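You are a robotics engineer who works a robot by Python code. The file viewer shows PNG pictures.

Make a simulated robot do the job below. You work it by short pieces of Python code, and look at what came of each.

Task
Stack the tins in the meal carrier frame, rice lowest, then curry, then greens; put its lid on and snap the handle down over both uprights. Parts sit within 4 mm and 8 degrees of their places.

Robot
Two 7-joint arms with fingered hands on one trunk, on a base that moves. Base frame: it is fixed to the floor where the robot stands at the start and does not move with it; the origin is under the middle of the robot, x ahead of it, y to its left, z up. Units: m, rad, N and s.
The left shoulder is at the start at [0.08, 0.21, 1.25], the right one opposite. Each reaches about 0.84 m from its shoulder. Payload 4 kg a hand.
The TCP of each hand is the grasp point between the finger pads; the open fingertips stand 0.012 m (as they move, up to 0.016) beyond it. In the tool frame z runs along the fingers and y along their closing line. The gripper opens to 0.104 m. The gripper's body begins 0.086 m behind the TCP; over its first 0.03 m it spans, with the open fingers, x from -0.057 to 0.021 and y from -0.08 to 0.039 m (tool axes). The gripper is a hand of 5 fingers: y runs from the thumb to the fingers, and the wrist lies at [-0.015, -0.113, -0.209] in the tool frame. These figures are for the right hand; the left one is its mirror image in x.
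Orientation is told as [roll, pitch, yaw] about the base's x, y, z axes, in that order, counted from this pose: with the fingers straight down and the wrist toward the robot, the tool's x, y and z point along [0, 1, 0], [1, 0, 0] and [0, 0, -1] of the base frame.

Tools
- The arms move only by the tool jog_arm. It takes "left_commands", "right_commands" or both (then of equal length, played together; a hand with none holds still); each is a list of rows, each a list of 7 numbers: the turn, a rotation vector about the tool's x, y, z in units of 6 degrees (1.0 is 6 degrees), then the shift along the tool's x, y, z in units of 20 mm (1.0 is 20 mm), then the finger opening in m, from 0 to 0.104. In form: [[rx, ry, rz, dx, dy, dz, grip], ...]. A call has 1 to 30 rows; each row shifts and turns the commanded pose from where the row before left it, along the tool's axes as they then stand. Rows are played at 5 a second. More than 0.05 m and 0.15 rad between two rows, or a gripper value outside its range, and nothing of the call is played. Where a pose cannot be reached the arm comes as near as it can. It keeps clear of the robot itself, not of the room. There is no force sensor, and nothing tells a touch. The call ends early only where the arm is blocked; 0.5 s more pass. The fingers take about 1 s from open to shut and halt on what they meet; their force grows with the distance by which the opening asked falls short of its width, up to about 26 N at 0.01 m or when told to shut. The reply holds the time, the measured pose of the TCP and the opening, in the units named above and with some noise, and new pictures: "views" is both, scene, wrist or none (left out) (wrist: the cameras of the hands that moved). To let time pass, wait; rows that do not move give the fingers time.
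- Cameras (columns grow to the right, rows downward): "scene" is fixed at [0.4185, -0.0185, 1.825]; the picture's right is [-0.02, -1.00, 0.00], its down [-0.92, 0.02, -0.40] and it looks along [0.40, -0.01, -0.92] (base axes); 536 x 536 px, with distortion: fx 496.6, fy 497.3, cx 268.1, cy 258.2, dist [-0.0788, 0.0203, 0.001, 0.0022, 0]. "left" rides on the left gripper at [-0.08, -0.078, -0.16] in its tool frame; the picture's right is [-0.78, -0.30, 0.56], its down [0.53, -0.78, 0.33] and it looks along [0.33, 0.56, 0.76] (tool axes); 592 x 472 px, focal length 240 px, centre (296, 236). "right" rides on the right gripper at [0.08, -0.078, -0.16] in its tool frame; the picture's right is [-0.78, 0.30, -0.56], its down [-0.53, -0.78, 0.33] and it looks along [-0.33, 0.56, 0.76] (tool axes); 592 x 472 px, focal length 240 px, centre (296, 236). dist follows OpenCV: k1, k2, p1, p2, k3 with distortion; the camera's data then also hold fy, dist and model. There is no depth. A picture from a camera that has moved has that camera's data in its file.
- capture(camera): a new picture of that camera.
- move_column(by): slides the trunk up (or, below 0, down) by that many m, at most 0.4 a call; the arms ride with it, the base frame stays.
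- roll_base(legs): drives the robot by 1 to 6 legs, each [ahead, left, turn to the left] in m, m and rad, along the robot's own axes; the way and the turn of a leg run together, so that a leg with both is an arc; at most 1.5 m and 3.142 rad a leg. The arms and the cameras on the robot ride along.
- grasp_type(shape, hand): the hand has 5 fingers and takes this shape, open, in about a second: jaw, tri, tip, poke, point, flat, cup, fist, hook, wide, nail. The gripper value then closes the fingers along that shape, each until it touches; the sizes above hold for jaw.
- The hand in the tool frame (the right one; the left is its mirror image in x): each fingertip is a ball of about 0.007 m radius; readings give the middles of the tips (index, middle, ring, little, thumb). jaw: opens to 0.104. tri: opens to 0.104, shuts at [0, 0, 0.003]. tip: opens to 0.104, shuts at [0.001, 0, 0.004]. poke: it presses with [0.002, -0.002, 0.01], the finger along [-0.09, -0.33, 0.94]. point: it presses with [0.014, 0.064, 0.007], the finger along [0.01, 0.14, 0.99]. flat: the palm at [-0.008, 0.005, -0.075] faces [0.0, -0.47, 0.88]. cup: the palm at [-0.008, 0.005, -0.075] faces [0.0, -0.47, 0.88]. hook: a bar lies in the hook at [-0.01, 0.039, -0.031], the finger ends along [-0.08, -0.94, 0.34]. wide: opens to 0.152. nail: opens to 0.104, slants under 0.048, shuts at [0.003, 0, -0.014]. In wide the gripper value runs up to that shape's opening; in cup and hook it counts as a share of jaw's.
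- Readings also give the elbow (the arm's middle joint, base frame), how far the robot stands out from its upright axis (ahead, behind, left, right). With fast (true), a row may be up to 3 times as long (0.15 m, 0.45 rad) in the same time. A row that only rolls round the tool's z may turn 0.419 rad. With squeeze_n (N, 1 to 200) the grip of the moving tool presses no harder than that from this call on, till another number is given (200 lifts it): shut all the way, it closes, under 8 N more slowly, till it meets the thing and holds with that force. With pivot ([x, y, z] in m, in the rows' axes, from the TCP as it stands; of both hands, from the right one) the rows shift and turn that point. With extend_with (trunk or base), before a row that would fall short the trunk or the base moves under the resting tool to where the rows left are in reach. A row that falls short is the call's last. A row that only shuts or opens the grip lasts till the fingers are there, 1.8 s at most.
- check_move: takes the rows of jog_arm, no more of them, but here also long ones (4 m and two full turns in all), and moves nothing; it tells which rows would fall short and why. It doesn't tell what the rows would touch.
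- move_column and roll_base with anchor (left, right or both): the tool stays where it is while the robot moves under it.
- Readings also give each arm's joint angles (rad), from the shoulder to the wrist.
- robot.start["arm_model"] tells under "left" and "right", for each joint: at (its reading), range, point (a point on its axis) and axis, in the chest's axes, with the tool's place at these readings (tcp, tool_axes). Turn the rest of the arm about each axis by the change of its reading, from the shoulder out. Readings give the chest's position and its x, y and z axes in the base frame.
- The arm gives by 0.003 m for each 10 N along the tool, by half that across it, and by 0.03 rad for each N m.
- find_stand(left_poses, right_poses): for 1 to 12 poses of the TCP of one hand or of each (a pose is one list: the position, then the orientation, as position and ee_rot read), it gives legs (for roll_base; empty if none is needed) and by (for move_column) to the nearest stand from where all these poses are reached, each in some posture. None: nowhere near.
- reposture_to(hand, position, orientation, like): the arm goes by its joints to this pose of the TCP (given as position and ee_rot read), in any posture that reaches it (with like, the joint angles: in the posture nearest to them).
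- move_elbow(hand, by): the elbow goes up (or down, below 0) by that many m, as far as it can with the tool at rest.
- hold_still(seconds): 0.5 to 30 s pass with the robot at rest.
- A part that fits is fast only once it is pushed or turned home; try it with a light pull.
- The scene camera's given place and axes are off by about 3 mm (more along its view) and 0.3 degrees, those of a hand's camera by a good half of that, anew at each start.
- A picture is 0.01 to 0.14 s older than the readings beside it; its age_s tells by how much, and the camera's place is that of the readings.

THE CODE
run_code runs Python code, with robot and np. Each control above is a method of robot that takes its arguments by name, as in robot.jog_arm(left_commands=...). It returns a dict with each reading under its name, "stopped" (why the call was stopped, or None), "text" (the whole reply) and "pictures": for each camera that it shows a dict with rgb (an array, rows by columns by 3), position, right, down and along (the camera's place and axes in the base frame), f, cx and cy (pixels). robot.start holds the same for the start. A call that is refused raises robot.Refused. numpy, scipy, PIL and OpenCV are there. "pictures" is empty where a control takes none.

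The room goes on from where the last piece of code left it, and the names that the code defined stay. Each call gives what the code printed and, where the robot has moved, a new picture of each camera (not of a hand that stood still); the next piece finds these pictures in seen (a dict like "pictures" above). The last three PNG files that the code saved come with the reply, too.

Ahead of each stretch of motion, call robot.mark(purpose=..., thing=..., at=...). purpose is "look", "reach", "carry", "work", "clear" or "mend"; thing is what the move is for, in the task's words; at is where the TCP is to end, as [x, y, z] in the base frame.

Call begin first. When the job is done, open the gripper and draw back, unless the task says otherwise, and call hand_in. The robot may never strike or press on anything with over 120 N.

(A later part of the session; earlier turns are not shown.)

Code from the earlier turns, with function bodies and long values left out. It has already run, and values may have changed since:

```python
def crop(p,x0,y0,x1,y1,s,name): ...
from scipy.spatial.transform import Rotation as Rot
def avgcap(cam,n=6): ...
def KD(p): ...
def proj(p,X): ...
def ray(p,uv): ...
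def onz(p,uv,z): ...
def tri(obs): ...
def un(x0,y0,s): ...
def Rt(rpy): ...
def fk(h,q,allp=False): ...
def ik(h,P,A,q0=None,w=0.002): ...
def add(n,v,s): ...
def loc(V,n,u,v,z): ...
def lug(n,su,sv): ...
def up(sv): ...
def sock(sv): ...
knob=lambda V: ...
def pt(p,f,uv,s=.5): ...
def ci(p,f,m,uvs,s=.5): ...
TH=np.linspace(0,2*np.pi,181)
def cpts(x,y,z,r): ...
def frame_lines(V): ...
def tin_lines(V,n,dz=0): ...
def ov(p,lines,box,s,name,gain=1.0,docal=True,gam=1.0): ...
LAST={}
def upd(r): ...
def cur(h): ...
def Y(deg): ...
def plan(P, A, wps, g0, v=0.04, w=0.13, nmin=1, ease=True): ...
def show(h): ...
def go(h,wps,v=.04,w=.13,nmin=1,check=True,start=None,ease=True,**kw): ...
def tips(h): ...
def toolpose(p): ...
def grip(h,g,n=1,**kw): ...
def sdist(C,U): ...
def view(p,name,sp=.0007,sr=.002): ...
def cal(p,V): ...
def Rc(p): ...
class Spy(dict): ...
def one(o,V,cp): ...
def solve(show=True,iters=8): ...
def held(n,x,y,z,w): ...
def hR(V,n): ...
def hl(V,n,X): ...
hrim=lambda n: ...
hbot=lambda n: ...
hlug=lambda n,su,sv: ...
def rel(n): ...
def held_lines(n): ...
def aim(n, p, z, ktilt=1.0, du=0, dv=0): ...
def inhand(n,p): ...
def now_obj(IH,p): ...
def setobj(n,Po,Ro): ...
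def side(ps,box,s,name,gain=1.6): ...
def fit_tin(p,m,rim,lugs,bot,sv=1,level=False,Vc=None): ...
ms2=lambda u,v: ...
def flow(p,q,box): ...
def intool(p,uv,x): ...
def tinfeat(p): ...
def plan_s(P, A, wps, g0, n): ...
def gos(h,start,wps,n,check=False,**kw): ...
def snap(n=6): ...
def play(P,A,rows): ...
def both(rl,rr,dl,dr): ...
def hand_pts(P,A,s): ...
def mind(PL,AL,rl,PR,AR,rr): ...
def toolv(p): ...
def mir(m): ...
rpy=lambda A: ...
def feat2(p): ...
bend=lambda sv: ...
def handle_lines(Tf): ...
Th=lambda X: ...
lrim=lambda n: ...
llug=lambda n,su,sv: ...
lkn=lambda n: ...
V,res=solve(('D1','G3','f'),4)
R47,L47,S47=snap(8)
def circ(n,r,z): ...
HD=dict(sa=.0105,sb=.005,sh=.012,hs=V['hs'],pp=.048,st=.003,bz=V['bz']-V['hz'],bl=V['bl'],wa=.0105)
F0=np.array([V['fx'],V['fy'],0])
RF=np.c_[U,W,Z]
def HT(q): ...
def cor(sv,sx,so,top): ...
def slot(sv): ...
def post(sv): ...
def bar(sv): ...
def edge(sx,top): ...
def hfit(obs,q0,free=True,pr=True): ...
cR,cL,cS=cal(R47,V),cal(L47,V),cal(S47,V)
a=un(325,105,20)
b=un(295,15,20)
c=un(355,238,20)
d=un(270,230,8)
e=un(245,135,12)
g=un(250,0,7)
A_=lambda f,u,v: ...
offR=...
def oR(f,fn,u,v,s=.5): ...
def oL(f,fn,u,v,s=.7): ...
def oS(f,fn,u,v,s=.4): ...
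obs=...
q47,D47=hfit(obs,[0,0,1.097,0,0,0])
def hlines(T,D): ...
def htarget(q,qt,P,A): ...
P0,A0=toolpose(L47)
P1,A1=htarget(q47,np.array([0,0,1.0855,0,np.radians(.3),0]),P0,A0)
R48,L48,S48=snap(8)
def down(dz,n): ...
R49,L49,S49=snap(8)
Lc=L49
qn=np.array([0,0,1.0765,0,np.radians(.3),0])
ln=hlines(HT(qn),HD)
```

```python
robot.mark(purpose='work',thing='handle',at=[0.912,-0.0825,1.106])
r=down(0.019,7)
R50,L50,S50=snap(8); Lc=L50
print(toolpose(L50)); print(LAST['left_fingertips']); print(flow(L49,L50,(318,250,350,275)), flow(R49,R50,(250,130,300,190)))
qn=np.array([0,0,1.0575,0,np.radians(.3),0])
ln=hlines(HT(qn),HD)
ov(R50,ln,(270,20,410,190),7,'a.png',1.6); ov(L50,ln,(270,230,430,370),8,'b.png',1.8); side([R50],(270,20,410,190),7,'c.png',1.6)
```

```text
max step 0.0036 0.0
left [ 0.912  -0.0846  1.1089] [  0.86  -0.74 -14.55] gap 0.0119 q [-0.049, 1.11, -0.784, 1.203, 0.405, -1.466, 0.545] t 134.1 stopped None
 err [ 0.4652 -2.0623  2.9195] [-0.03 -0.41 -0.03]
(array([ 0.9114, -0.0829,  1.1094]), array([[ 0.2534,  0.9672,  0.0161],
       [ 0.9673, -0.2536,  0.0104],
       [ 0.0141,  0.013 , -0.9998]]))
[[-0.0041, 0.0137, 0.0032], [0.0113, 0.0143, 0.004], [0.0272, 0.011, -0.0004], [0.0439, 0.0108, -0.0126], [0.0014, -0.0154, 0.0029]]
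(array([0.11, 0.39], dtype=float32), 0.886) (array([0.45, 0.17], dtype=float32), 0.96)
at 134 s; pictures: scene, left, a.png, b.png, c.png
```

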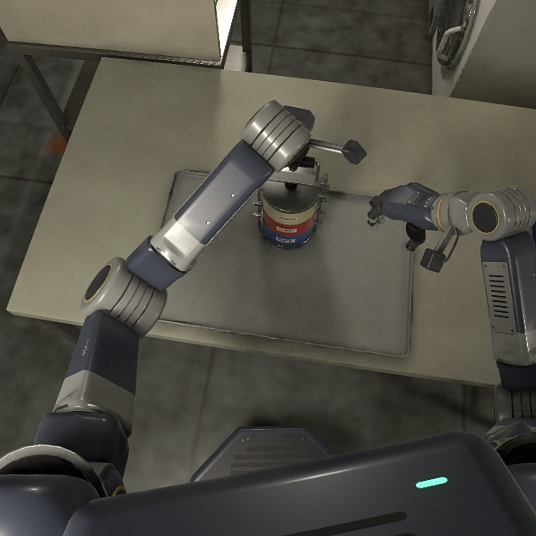

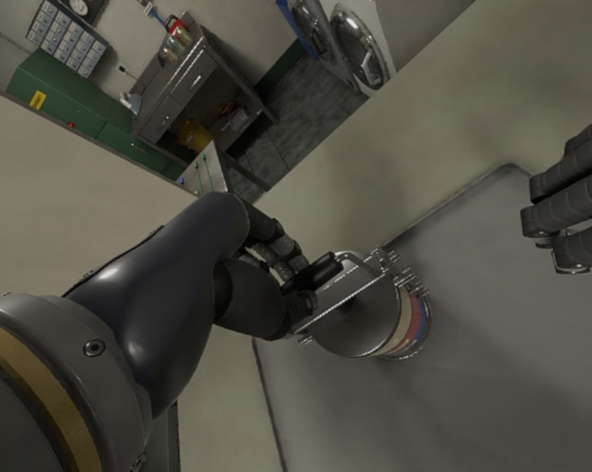

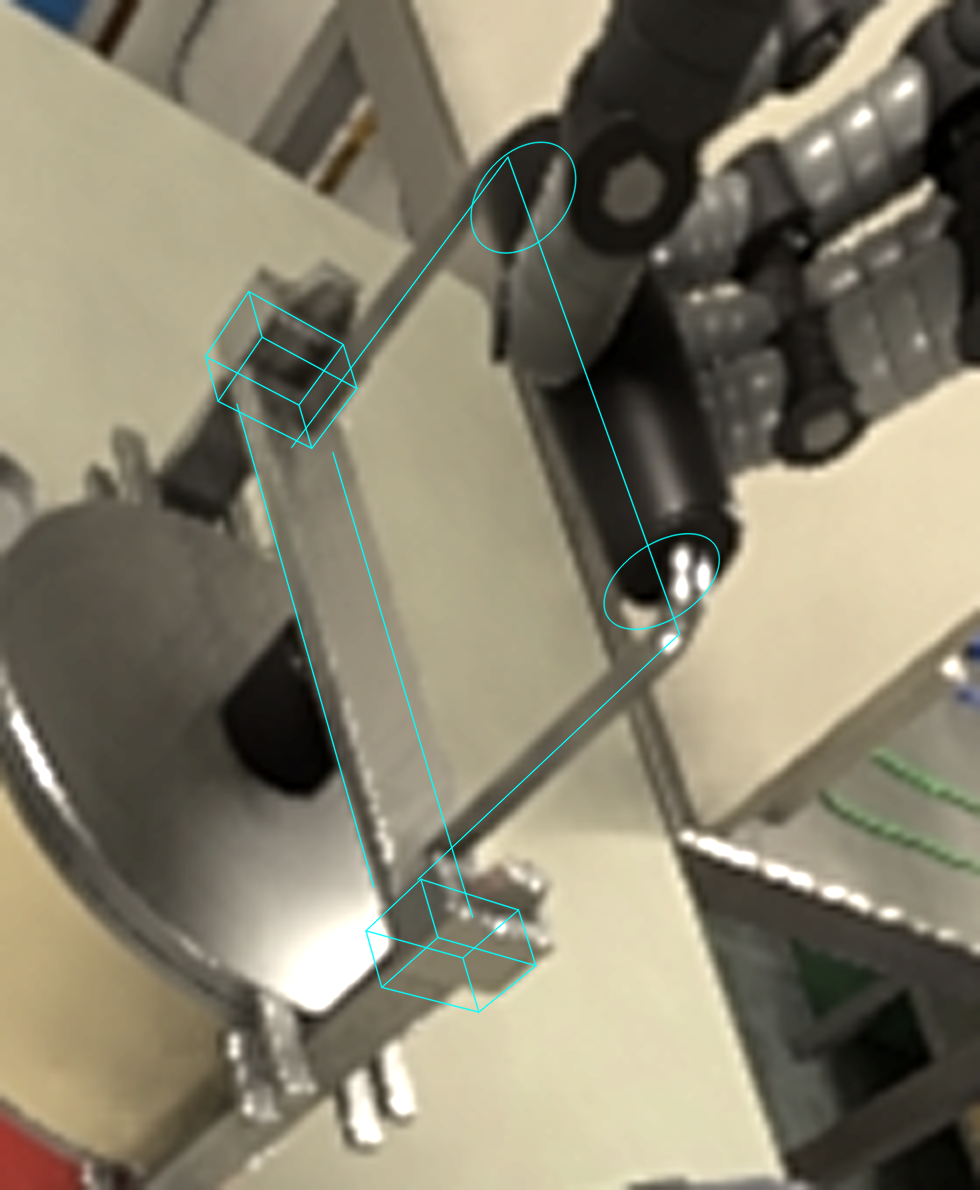

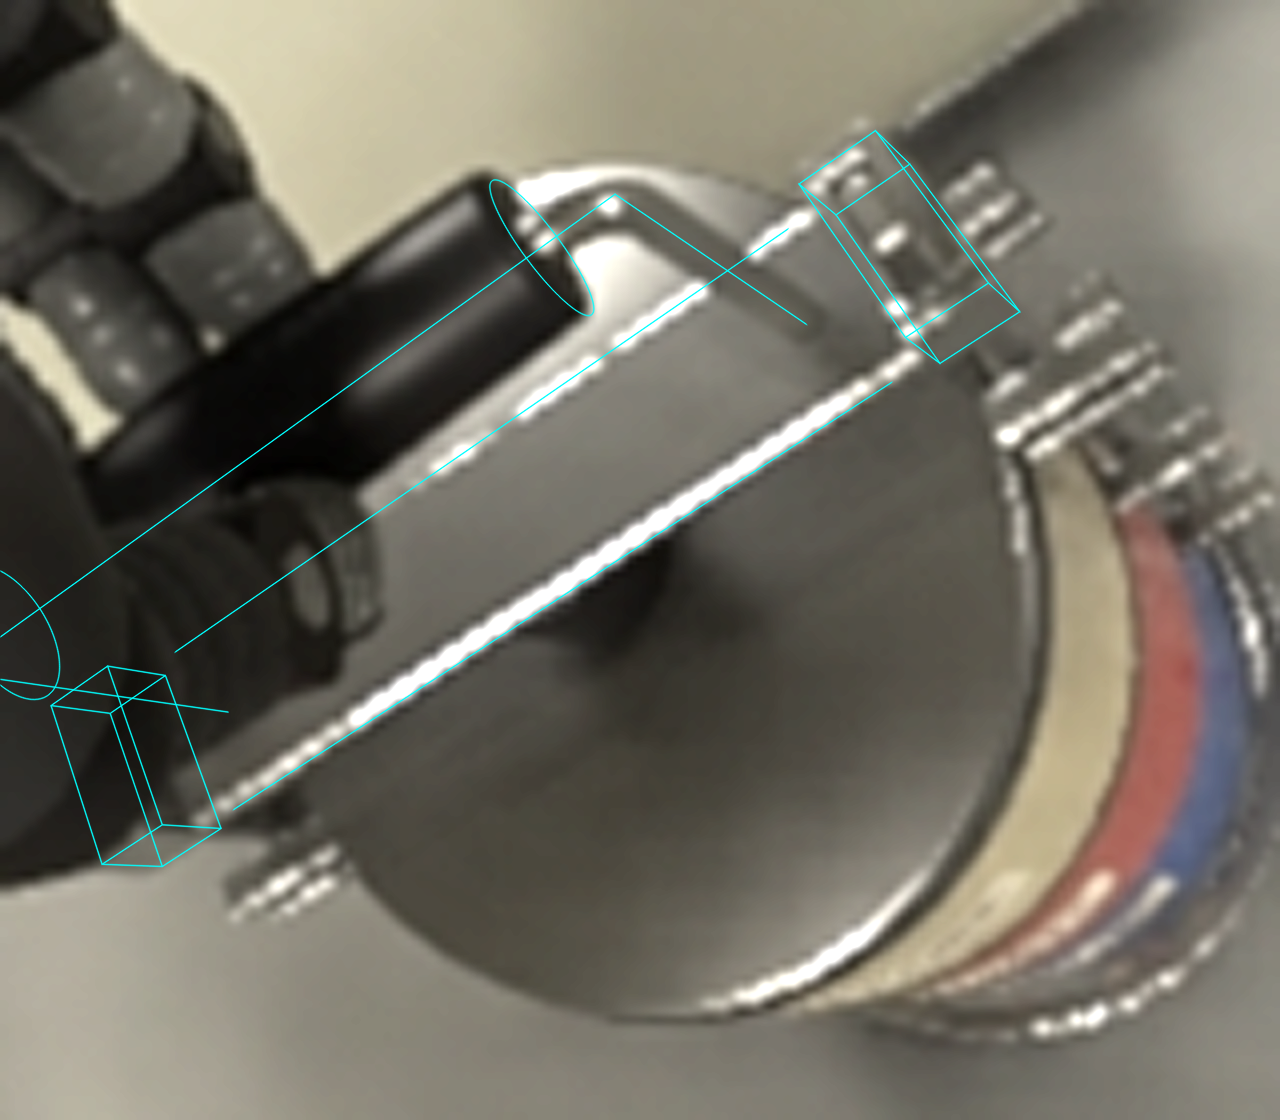

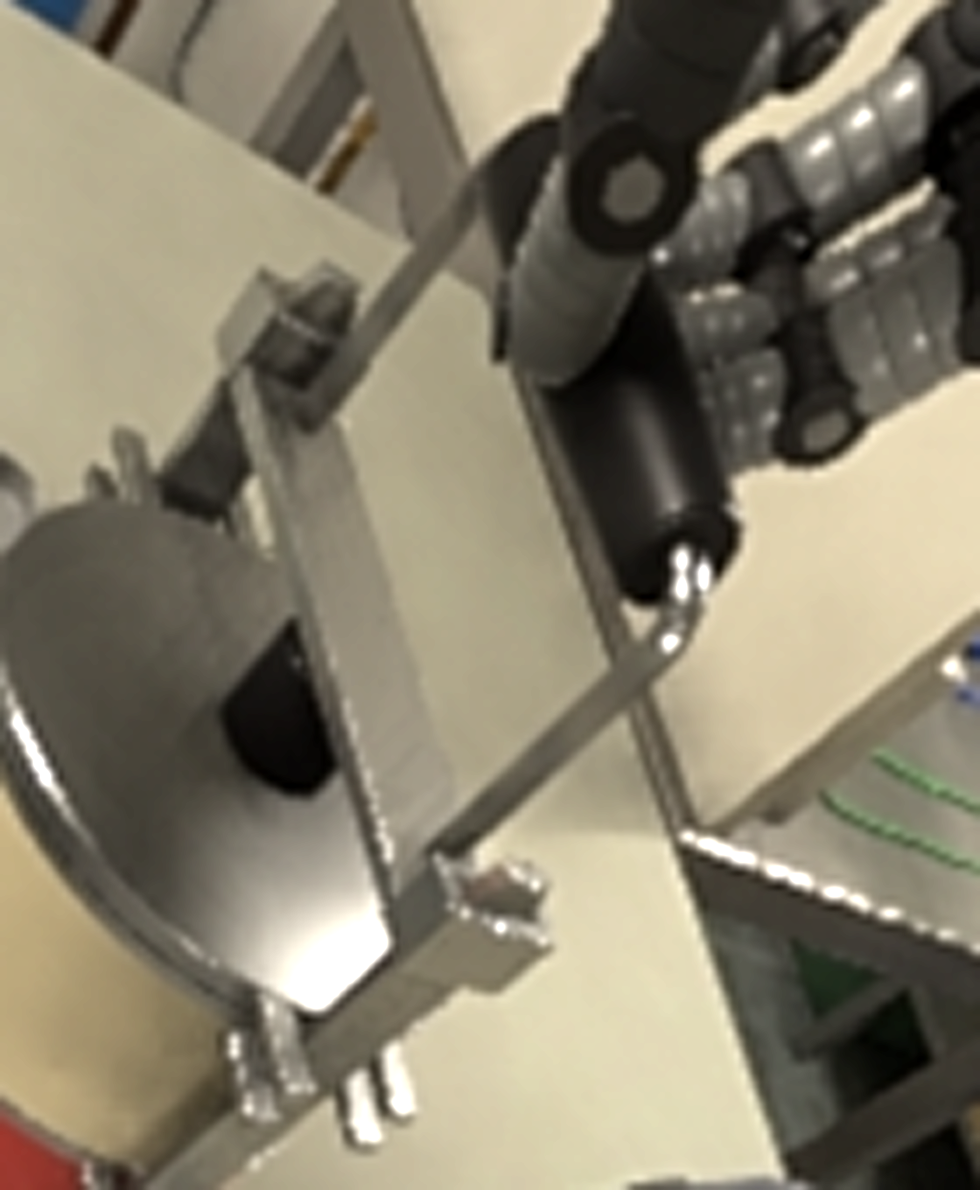

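```python
robot.mark(purpose='work',thing='handle',at=[0.912,-0.0825,1.104])
r=down(0.005,3)
R51,L51,S51=snap(8); Lc=L51
print(toolpose(L51)); print(LAST['left_fingertips']); print(flow(L50,L51,(318,250,350,275)), flow(R49,R51,(250,130,300,190)))
ov(R51,ln,(270,20,410,190),7,'a.png',1.6); ov(L51,ln,(270,230,430,370),8,'b.png',1.8); side([R50,R51],(280,40,370,180),7,'c.png',1.6)
```

```text
max step 0.0033 0.0
left [ 0.9109 -0.0854  1.107 ] [  0.92  -0.8  -14.61] gap 0.012 q [-0.049, 1.107, -0.784, 1.201, 0.401, -1.461, 0.545] t 134.7 stopped None
 err [-0.4967 -2.4588  2.6295] [ 0.09 -0.08  0.08]
(array([ 0.9114, -0.0832,  1.1085]), array([[ 0.2525,  0.9674,  0.0182],
       [ 0.9675, -0.2527,  0.0115],
       [ 0.0158,  0.0147, -0.9998]]))
[[-0.0041, 0.0137, 0.0032], [0.0113, 0.0143, 0.004], [0.0272, 0.011, -0.0004], [0.0439, 0.0108, -0.0126], [0.0014, -0.0154, 0.0029]]
(array([0.03, 0.27], dtype=float32), 0.984) (array([0.8 , 0.71], dtype=float32), 0.972)
at 135 s; pictures: scene, a.png, b.png, c.png
```

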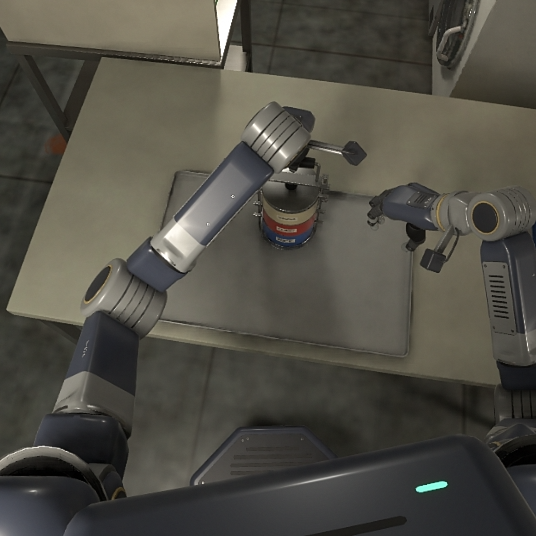

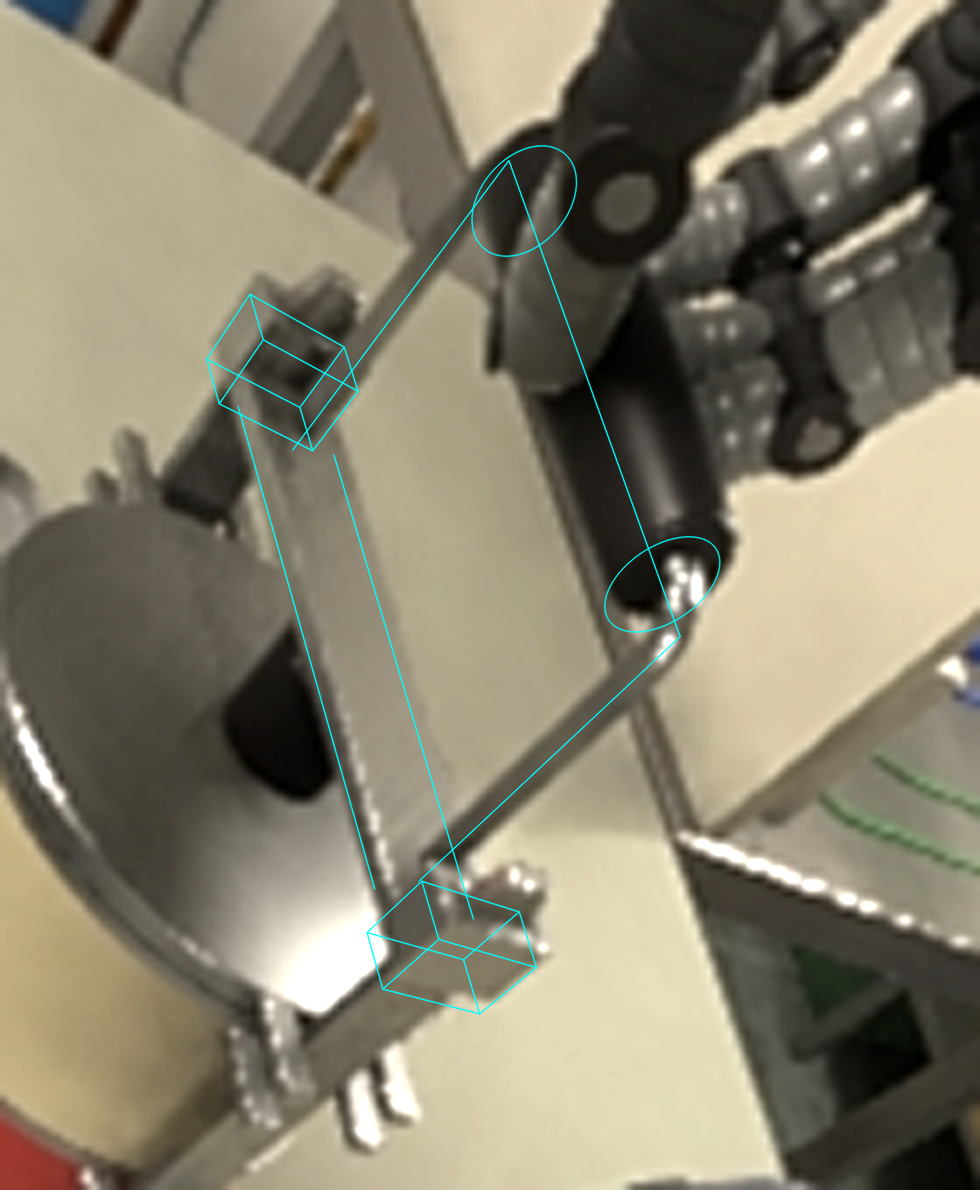

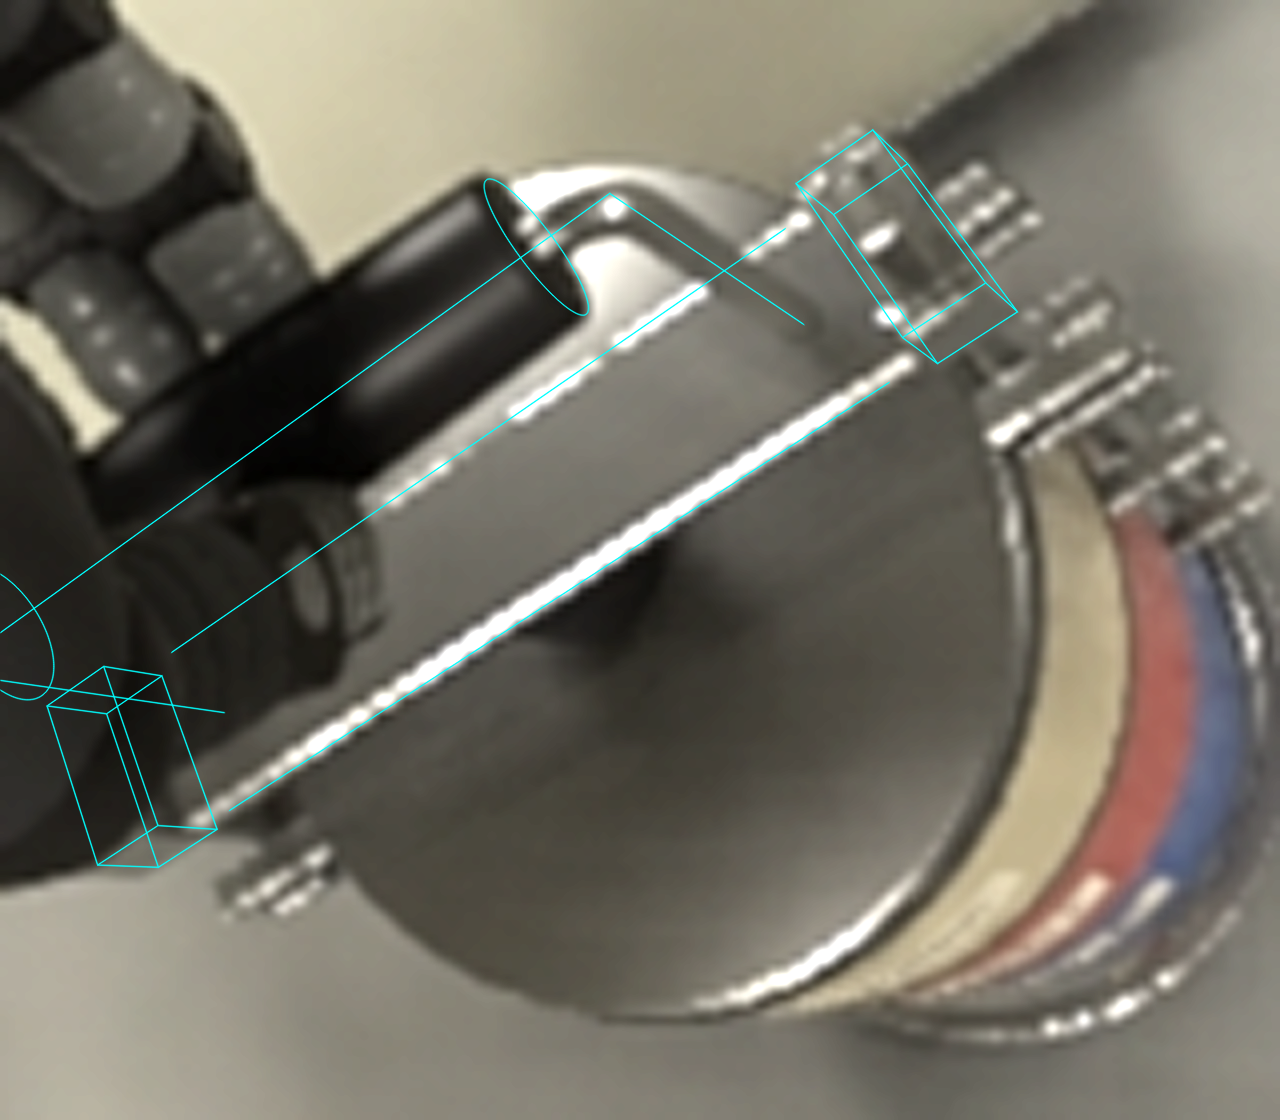

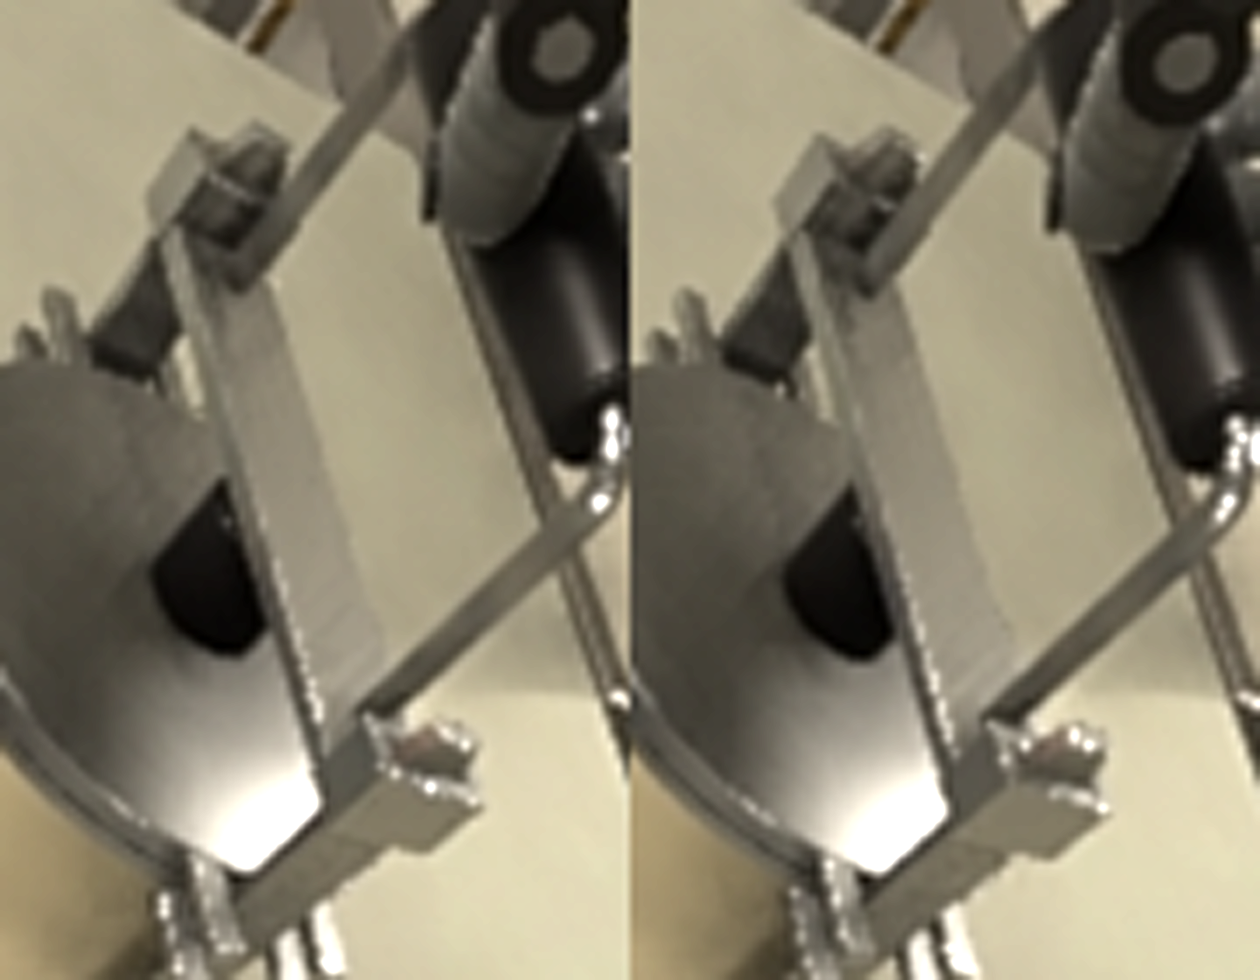

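```python
def kc(r,z): return loc(V,'f',0,0,0)*[1,1,0]+np.c_[r*np.cos(TH),r*np.sin(TH),0*TH+z]
ov(R49,[kc(.0105,1.045),kc(.0105,1.028)],(290,95,340,145),22,'a.png',2.5)
side([R51],(285,95,335,145),22,'b.png',2.5)
side([R51],(310,125,360,175),22,'c.png',1.5)
for nm,bx in dict(bar=(355,88,380,112),sockN=(325,150,350,168),tipN=(336,140,351,151),sockF=(298,62,312,76),knob=(298,112,314,138),bg=(300,20,340,50),tin=(250,130,300,190)).items():
    print(nm,flow(R50,R51,bx))
c_=cal(R51,V)
for sv in (1,-1): print(proj(c_,np.array([up(sv)(V)-[0,0,.010]]))-proj(c_,np.array([up(sv)(V)-[0,0,.009]])))
```

```text
bar (array([-0.8,  1.3], dtype=float32), 0.965)
sockN (array([-0.56,  1.01], dtype=float32), 0.962)
tipN (array([-0.2 ,  0.68], dtype=float32), 0.942)
sockF (array([-0.06,  0.73], dtype=float32), 0.985)
knob (array([0.41, 0.44], dtype=float32), 0.945)
bg (array([-0.01,  0.22], dtype=float32), 0.985)
tin (array([0.15, 0.08], dtype=float32), 0.99)
[[-0.5047  0.7153]]
[[-0.6419  0.5636]]
at 135 s; pictures: a.png, b.png, c.png
```

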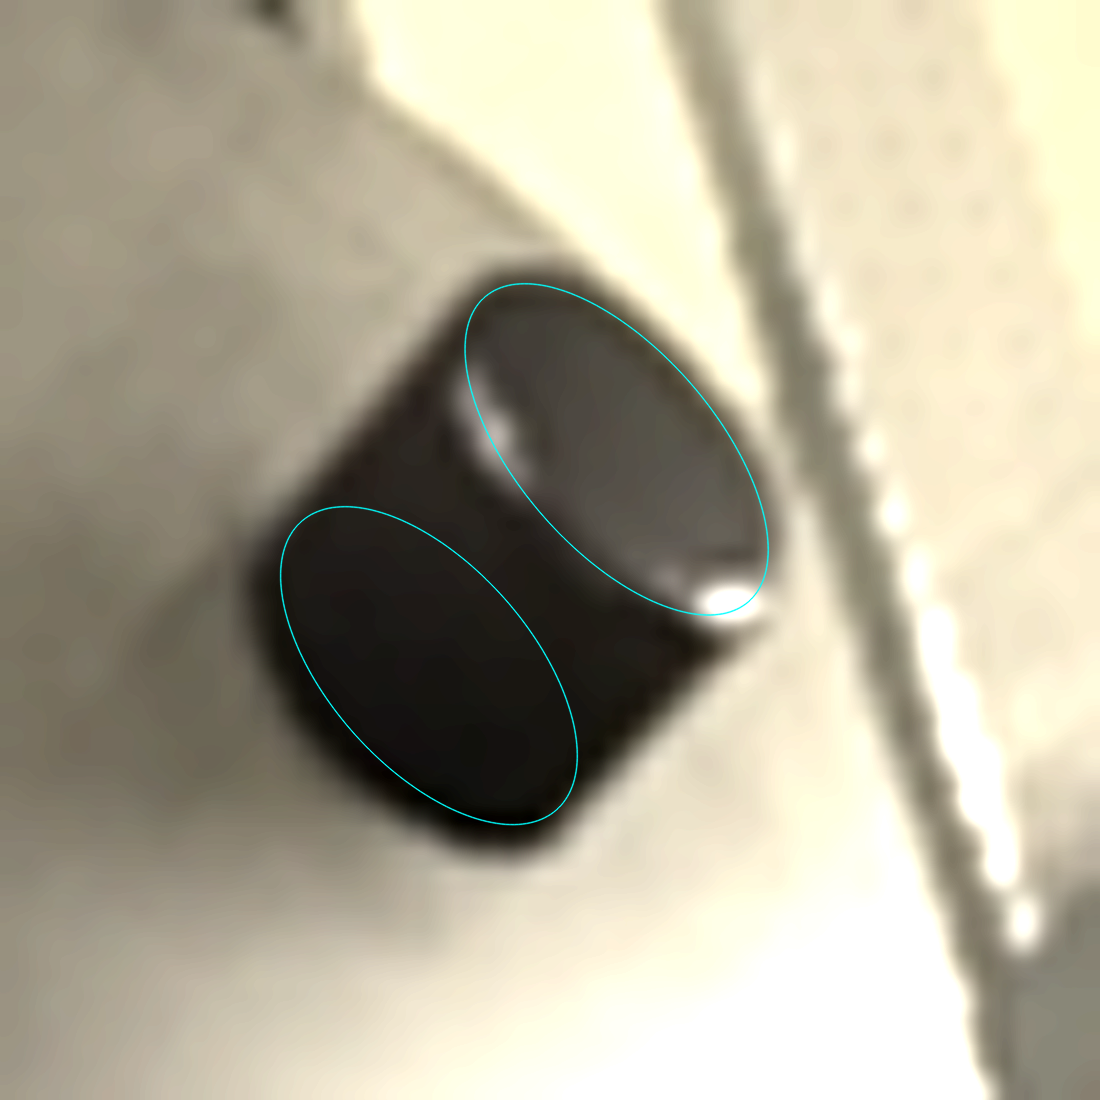

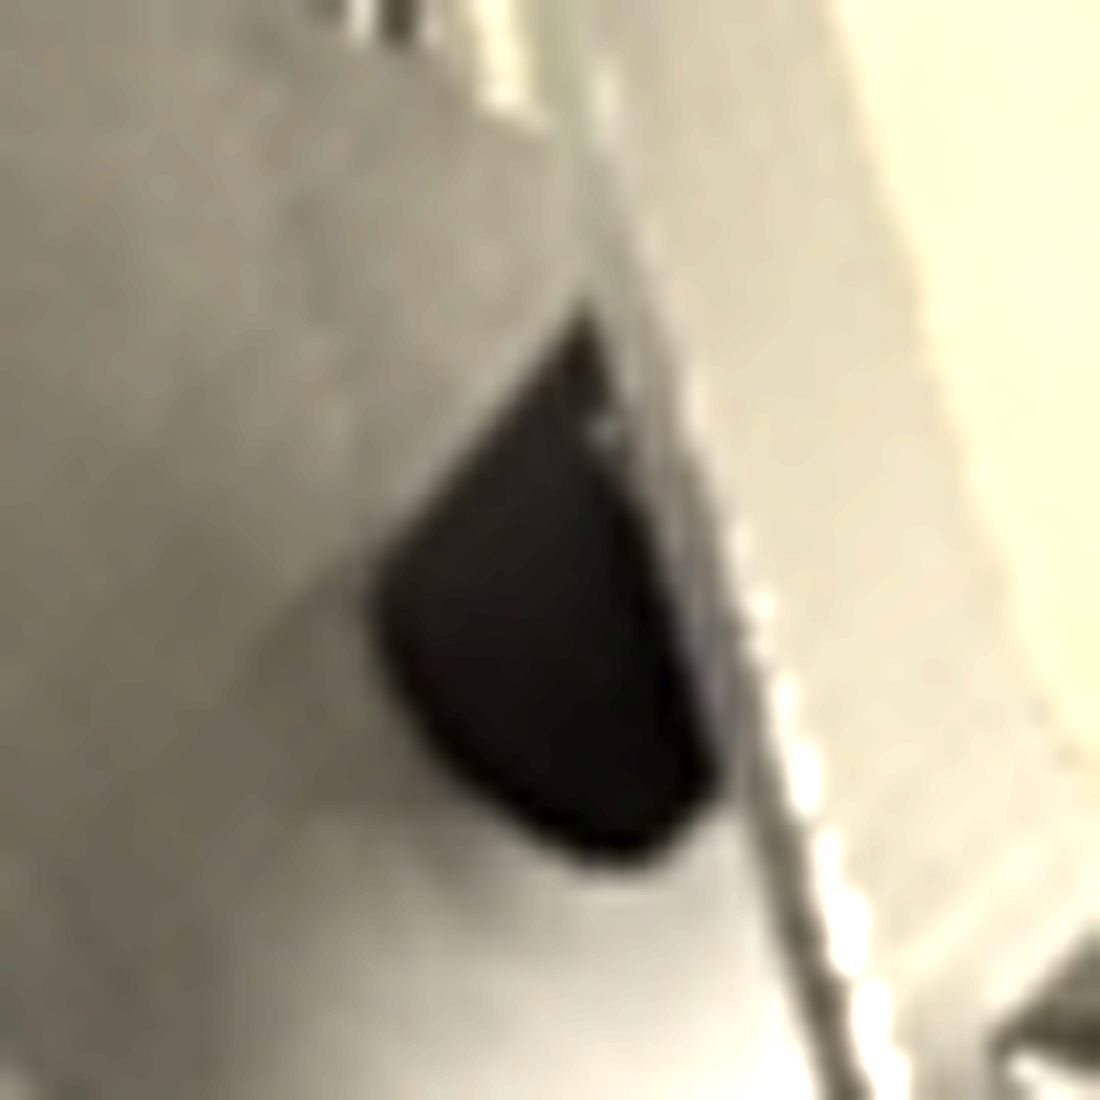

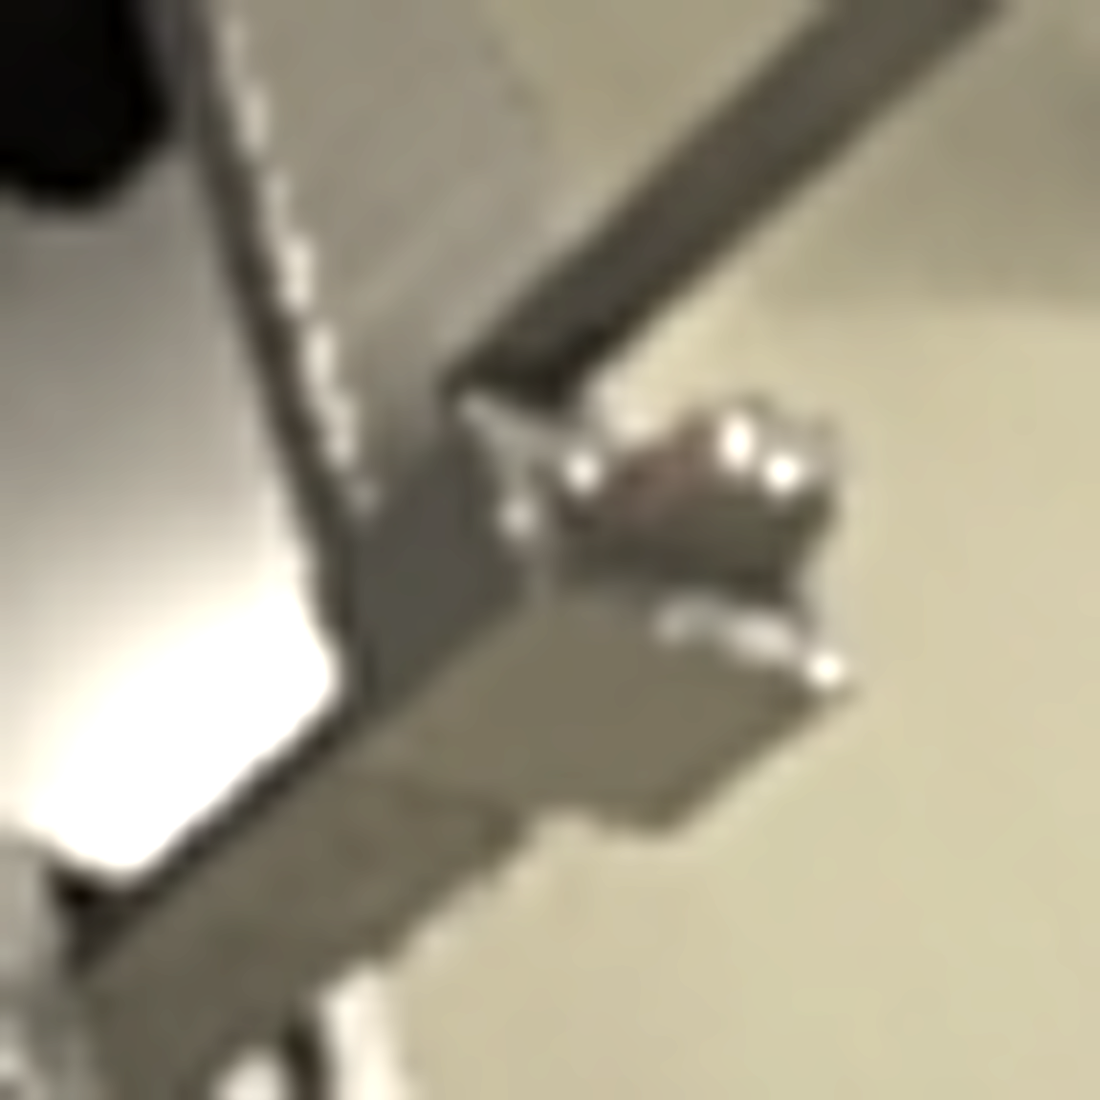

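```python
robot.mark(purpose='work',thing='handle',at=[0.912,-0.0825,1.104])
r=down(0.005,3)
R52,L52,S52=snap(8); Lc=L52
print(toolpose(L52)); print(LAST['left_fingertips']); print(flow(L51,L52,(318,250,350,275)))
BX=dict(bar=(355,88,380,112),sockN=(325,150,350,168),tipN=(336,140,351,151),sockF=(298,62,312,76),knob=(298,112,314,138),bg=(300,20,340,50),tin=(250,130,300,190))
for nm,bx in BX.items(): print(nm,flow(R51,R52,bx))
side([R51,R52],(280,40,370,180),7,'a.png',1.6); side([L51,L52],(270,230,430,370),4,'b.png',1.8);side([R52],(310,125,360,175),22,'c.png',1.5)
```

```text
max step 0.0033 0.0
left [ 0.9109 -0.0854  1.1066] [  1.09  -1.09 -14.84] gap 0.0123 q [-0.051, 1.107, -0.787, 1.199, 0.396, -1.456, 0.543] t 135.4 stopped None
 err [-0.4663 -2.2369  3.0565] [ 0.12 -0.29 -0.2 ]
(array([ 0.9111, -0.0838,  1.1084]), array([[ 0.255 ,  0.9666,  0.024 ],
       [ 0.9667, -0.2554,  0.0153],
       [ 0.0209,  0.0193, -0.9996]]))
[[-0.0041, 0.0137, 0.0032], [0.0113, 0.0143, 0.004], [0.0272, 0.011, -0.0004], [0.0439, 0.0108, -0.0126], [0.0014, -0.0154, 0.0029]]
(array([-0.46, -0.19], dtype=float32), 0.975)
bar (array([-0.01,  0.22], dtype=float32), 0.981)
sockN (array([0.04, 0.05], dtype=float32), 0.97)
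tipN (array([ 0.24, -0.05], dtype=float32), 0.931)
sockF (array([0.13, 0.4 ], dtype=float32), 0.958)
knob (array([0.16, 0.08], dtype=float32), 0.996)
bg (array([-0.11,  0.19], dtype=float32), 0.981)
tin (array([ 0.04, -0.18], dtype=float32), 0.992)
at 135 s; pictures: scene, a.png, b.png, c.png
```

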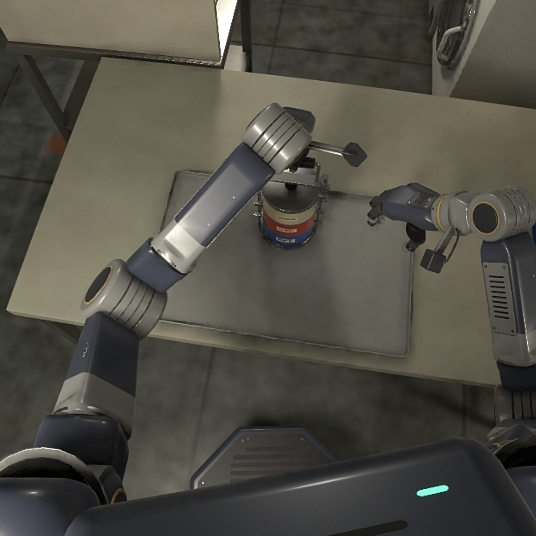

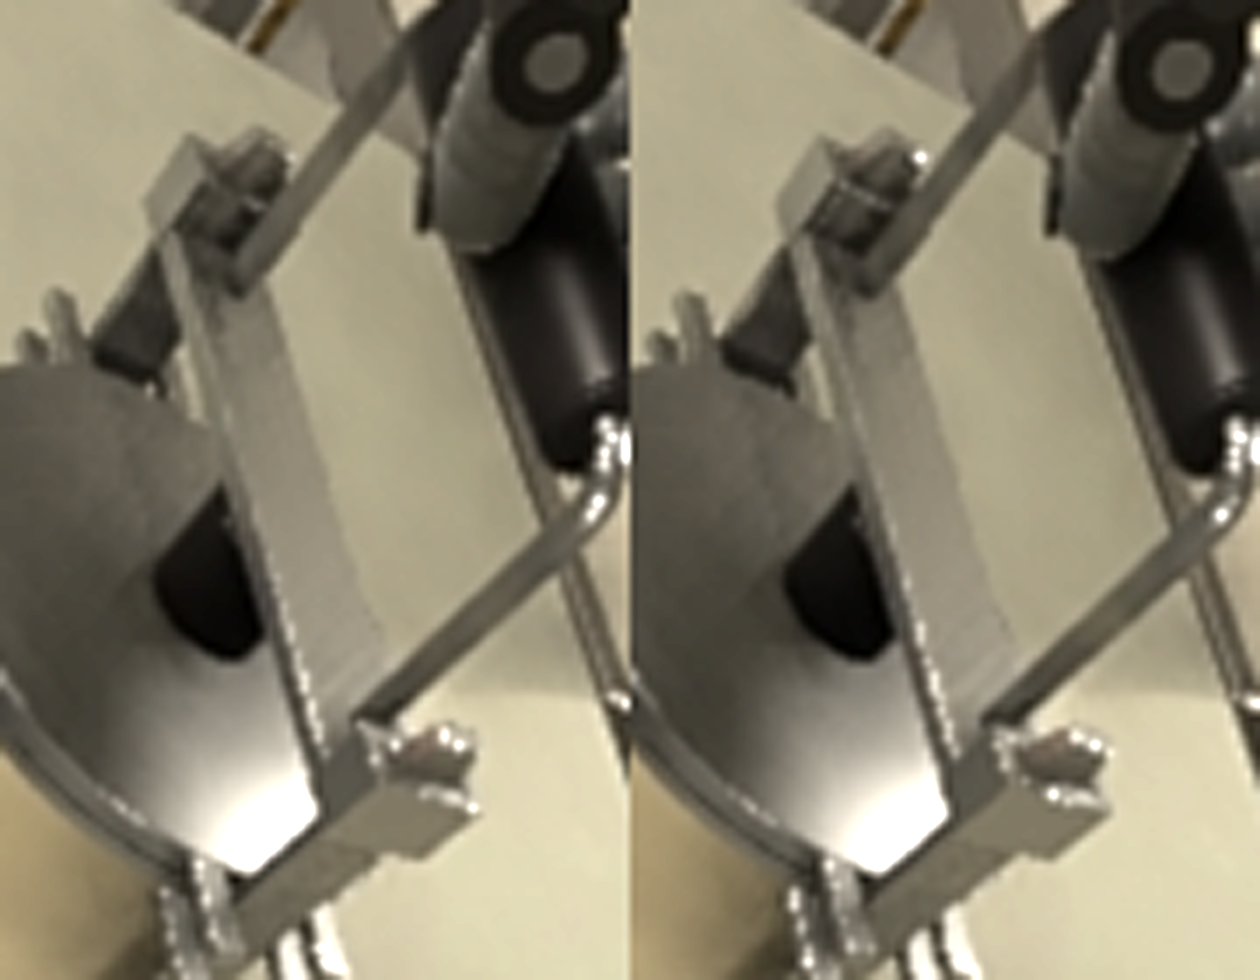

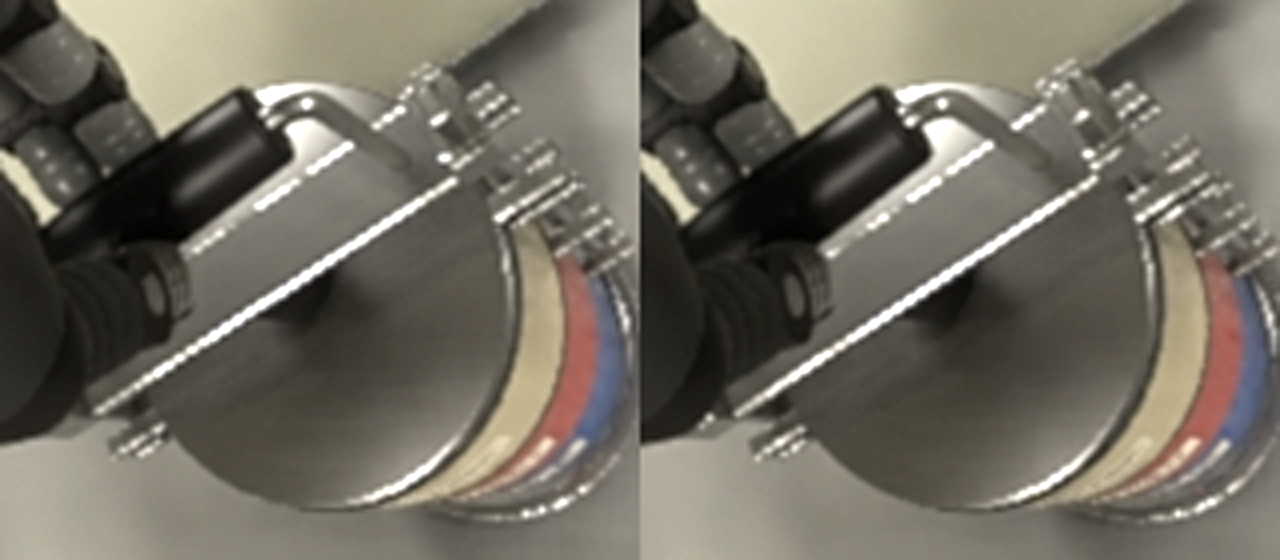

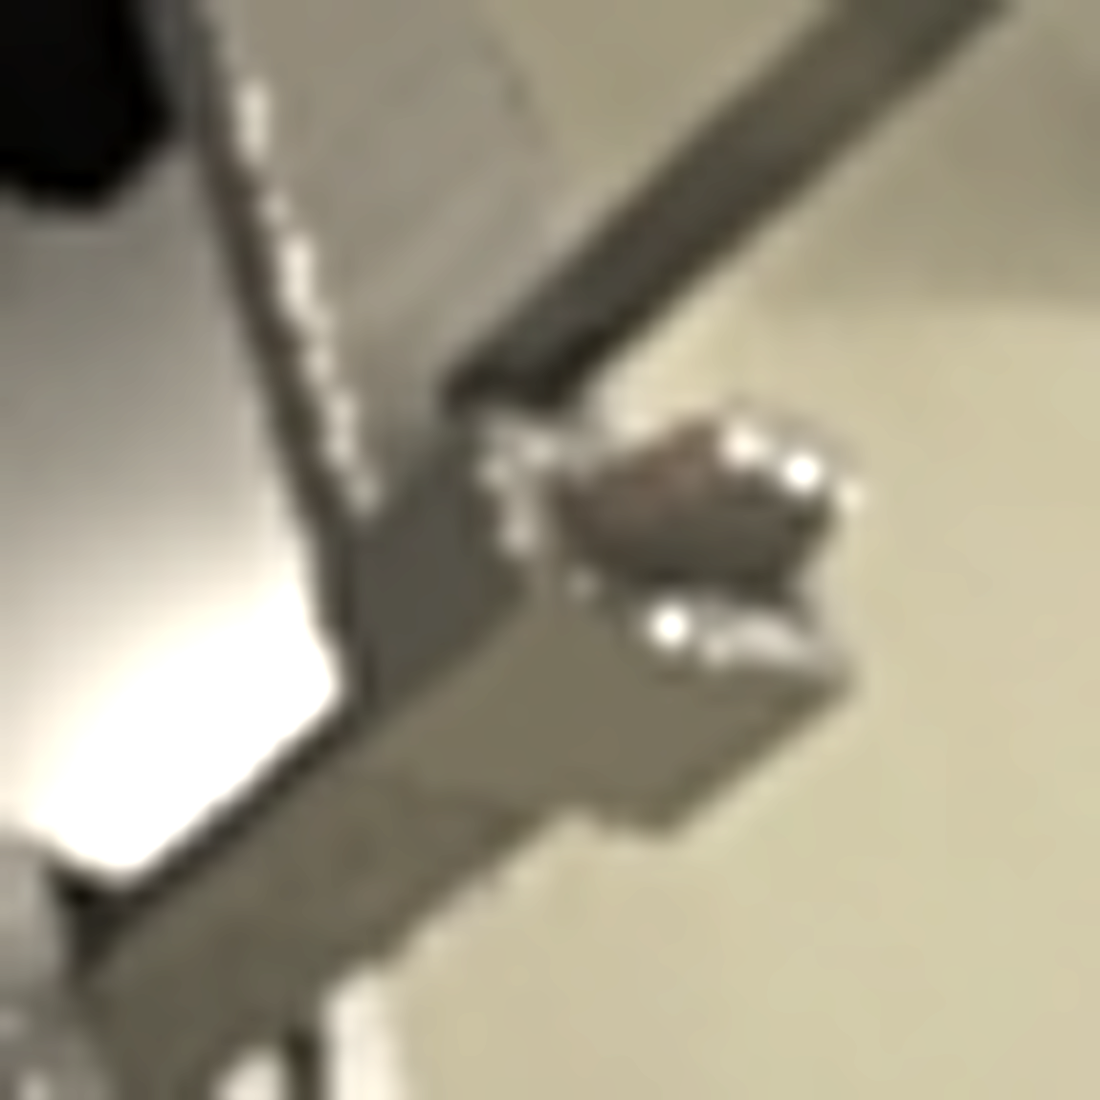

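```python
robot.mark(purpose='work',thing='handle',at=[0.9115,-0.0825,1.112])
r=down(-0.016,6)
R53,L53,S53=snap(8); Lc=L53
print(toolpose(L53)); print(LAST['left_fingertips']); print(flow(L52,L53,(318,250,350,275)))
BX['base']=(218,170,262,222); BX['fork']=(300,160,335,185)
for nm,bx in BX.items(): print(nm,flow(R52,R53,bx),flow(R49,R53,bx))
side([R52,R53],(280,40,370,180),7,'a.png',1.6); side([R52,R53],(210,120,330,230),5,'b.png',1.8);side([R53],(310,125,360,175),22,'c.png',1.5)
```

```text
max step 0.0038 0.0
left [ 0.9119 -0.084   1.1102] [  1.09  -0.17 -15.07] gap 0.0118 q [-0.052, 1.115, -0.78, 1.199, 0.407, -1.477, 0.534] t 136.8 stopped None
 err [  0.7686  -0.1694 -14.2415] [ 0.13  0.93 -0.27]
(array([ 0.9121, -0.0827,  1.1092]), array([[ 0.2577,  0.9662,  0.0104],
       [ 0.966 , -0.2579,  0.0187],
       [ 0.0208,  0.0052, -0.9998]]))
[[-0.0052, 0.0143, 0.0039], [0.0113, 0.0143, 0.004], [0.027, 0.0092, 0.0], [0.0439, 0.0108, -0.0126], [-0.0013, -0.0146, 0.0025]]
(array([ 1.71, -0.59], dtype=float32), 0.965)
Traceback (most recent call last):
  File "code83", line 6, in <module>
    for nm,bx in BX.items(): print(nm,flow(R52,R53,bx),flow(R49,R53,bx))
                                                       ~~~~^^^^^^^^^^^^
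  File "code30", line 8, in flow
    M=np.eye(2,3,dtype=np.float32);cc,M=cv2.findTransformECC(g(p),g(q),M,cv2.MOTION_TRANSLATION,(3,100,1e-5),None,1);return M[:,2].round(2),round(cc,3)
                                        ~~~~~~~~~~~~~~~~~~~~^^^^^^^^^^^^^^^^^^^^^^^^^^^^^^^^^^^^^^^^^^^^^^^^^^^^^^^^
cv2.error: OpenCV(4.12.0) /io/opencv/modules/video/src/ecc.cpp:589: error: (-7:Iterations do not converge) The algorithm stopped before its convergence. The correlation is going to be minimized. Images may be uncorrelated or non-overlapped in function 'findTransformECC'
at 137 s; pictures: scene
```

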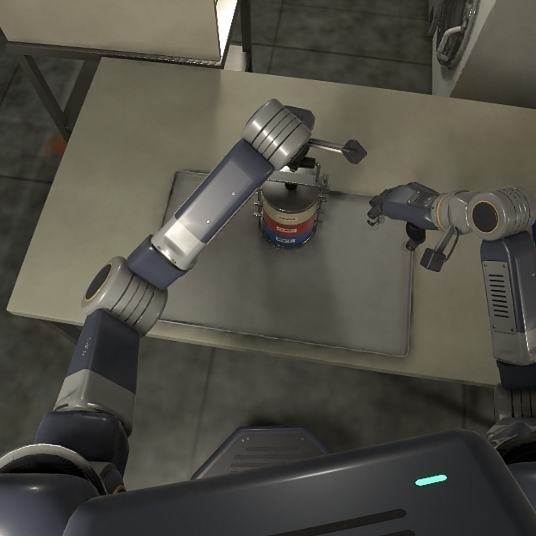

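```python
for nm,bx in BX.items():
    try: print(nm,flow(R52,R53,bx))
    except Exception as e: print(nm,'-')
side([R52,R53],(280,40,370,180),7,'a.png',1.6); side([R52,R53],(210,120,330,230),5,'b.png',1.8);side([R53],(310,125,360,175),22,'c.png',1.5)
```

```text
bar (array([-0.41, -1.03], dtype=float32), 0.97)
sockN (array([-0.65, -0.37], dtype=float32), 0.947)
tipN (array([-0.71, -0.36], dtype=float32), 0.89)
sockF (array([-0.38, -0.87], dtype=float32), 0.91)
knob (array([-0.7 , -0.56], dtype=float32), 0.996)
bg (array([-0.06, -0.58], dtype=float32), 0.986)
tin (array([-0.8 , -0.45], dtype=float32), 0.974)
base (array([-0.67, -0.3 ], dtype=float32), 0.919)
fork (array([-0.56, -0.28], dtype=float32), 0.943)
at 137 s; pictures: a.png, b.png, c.png
```

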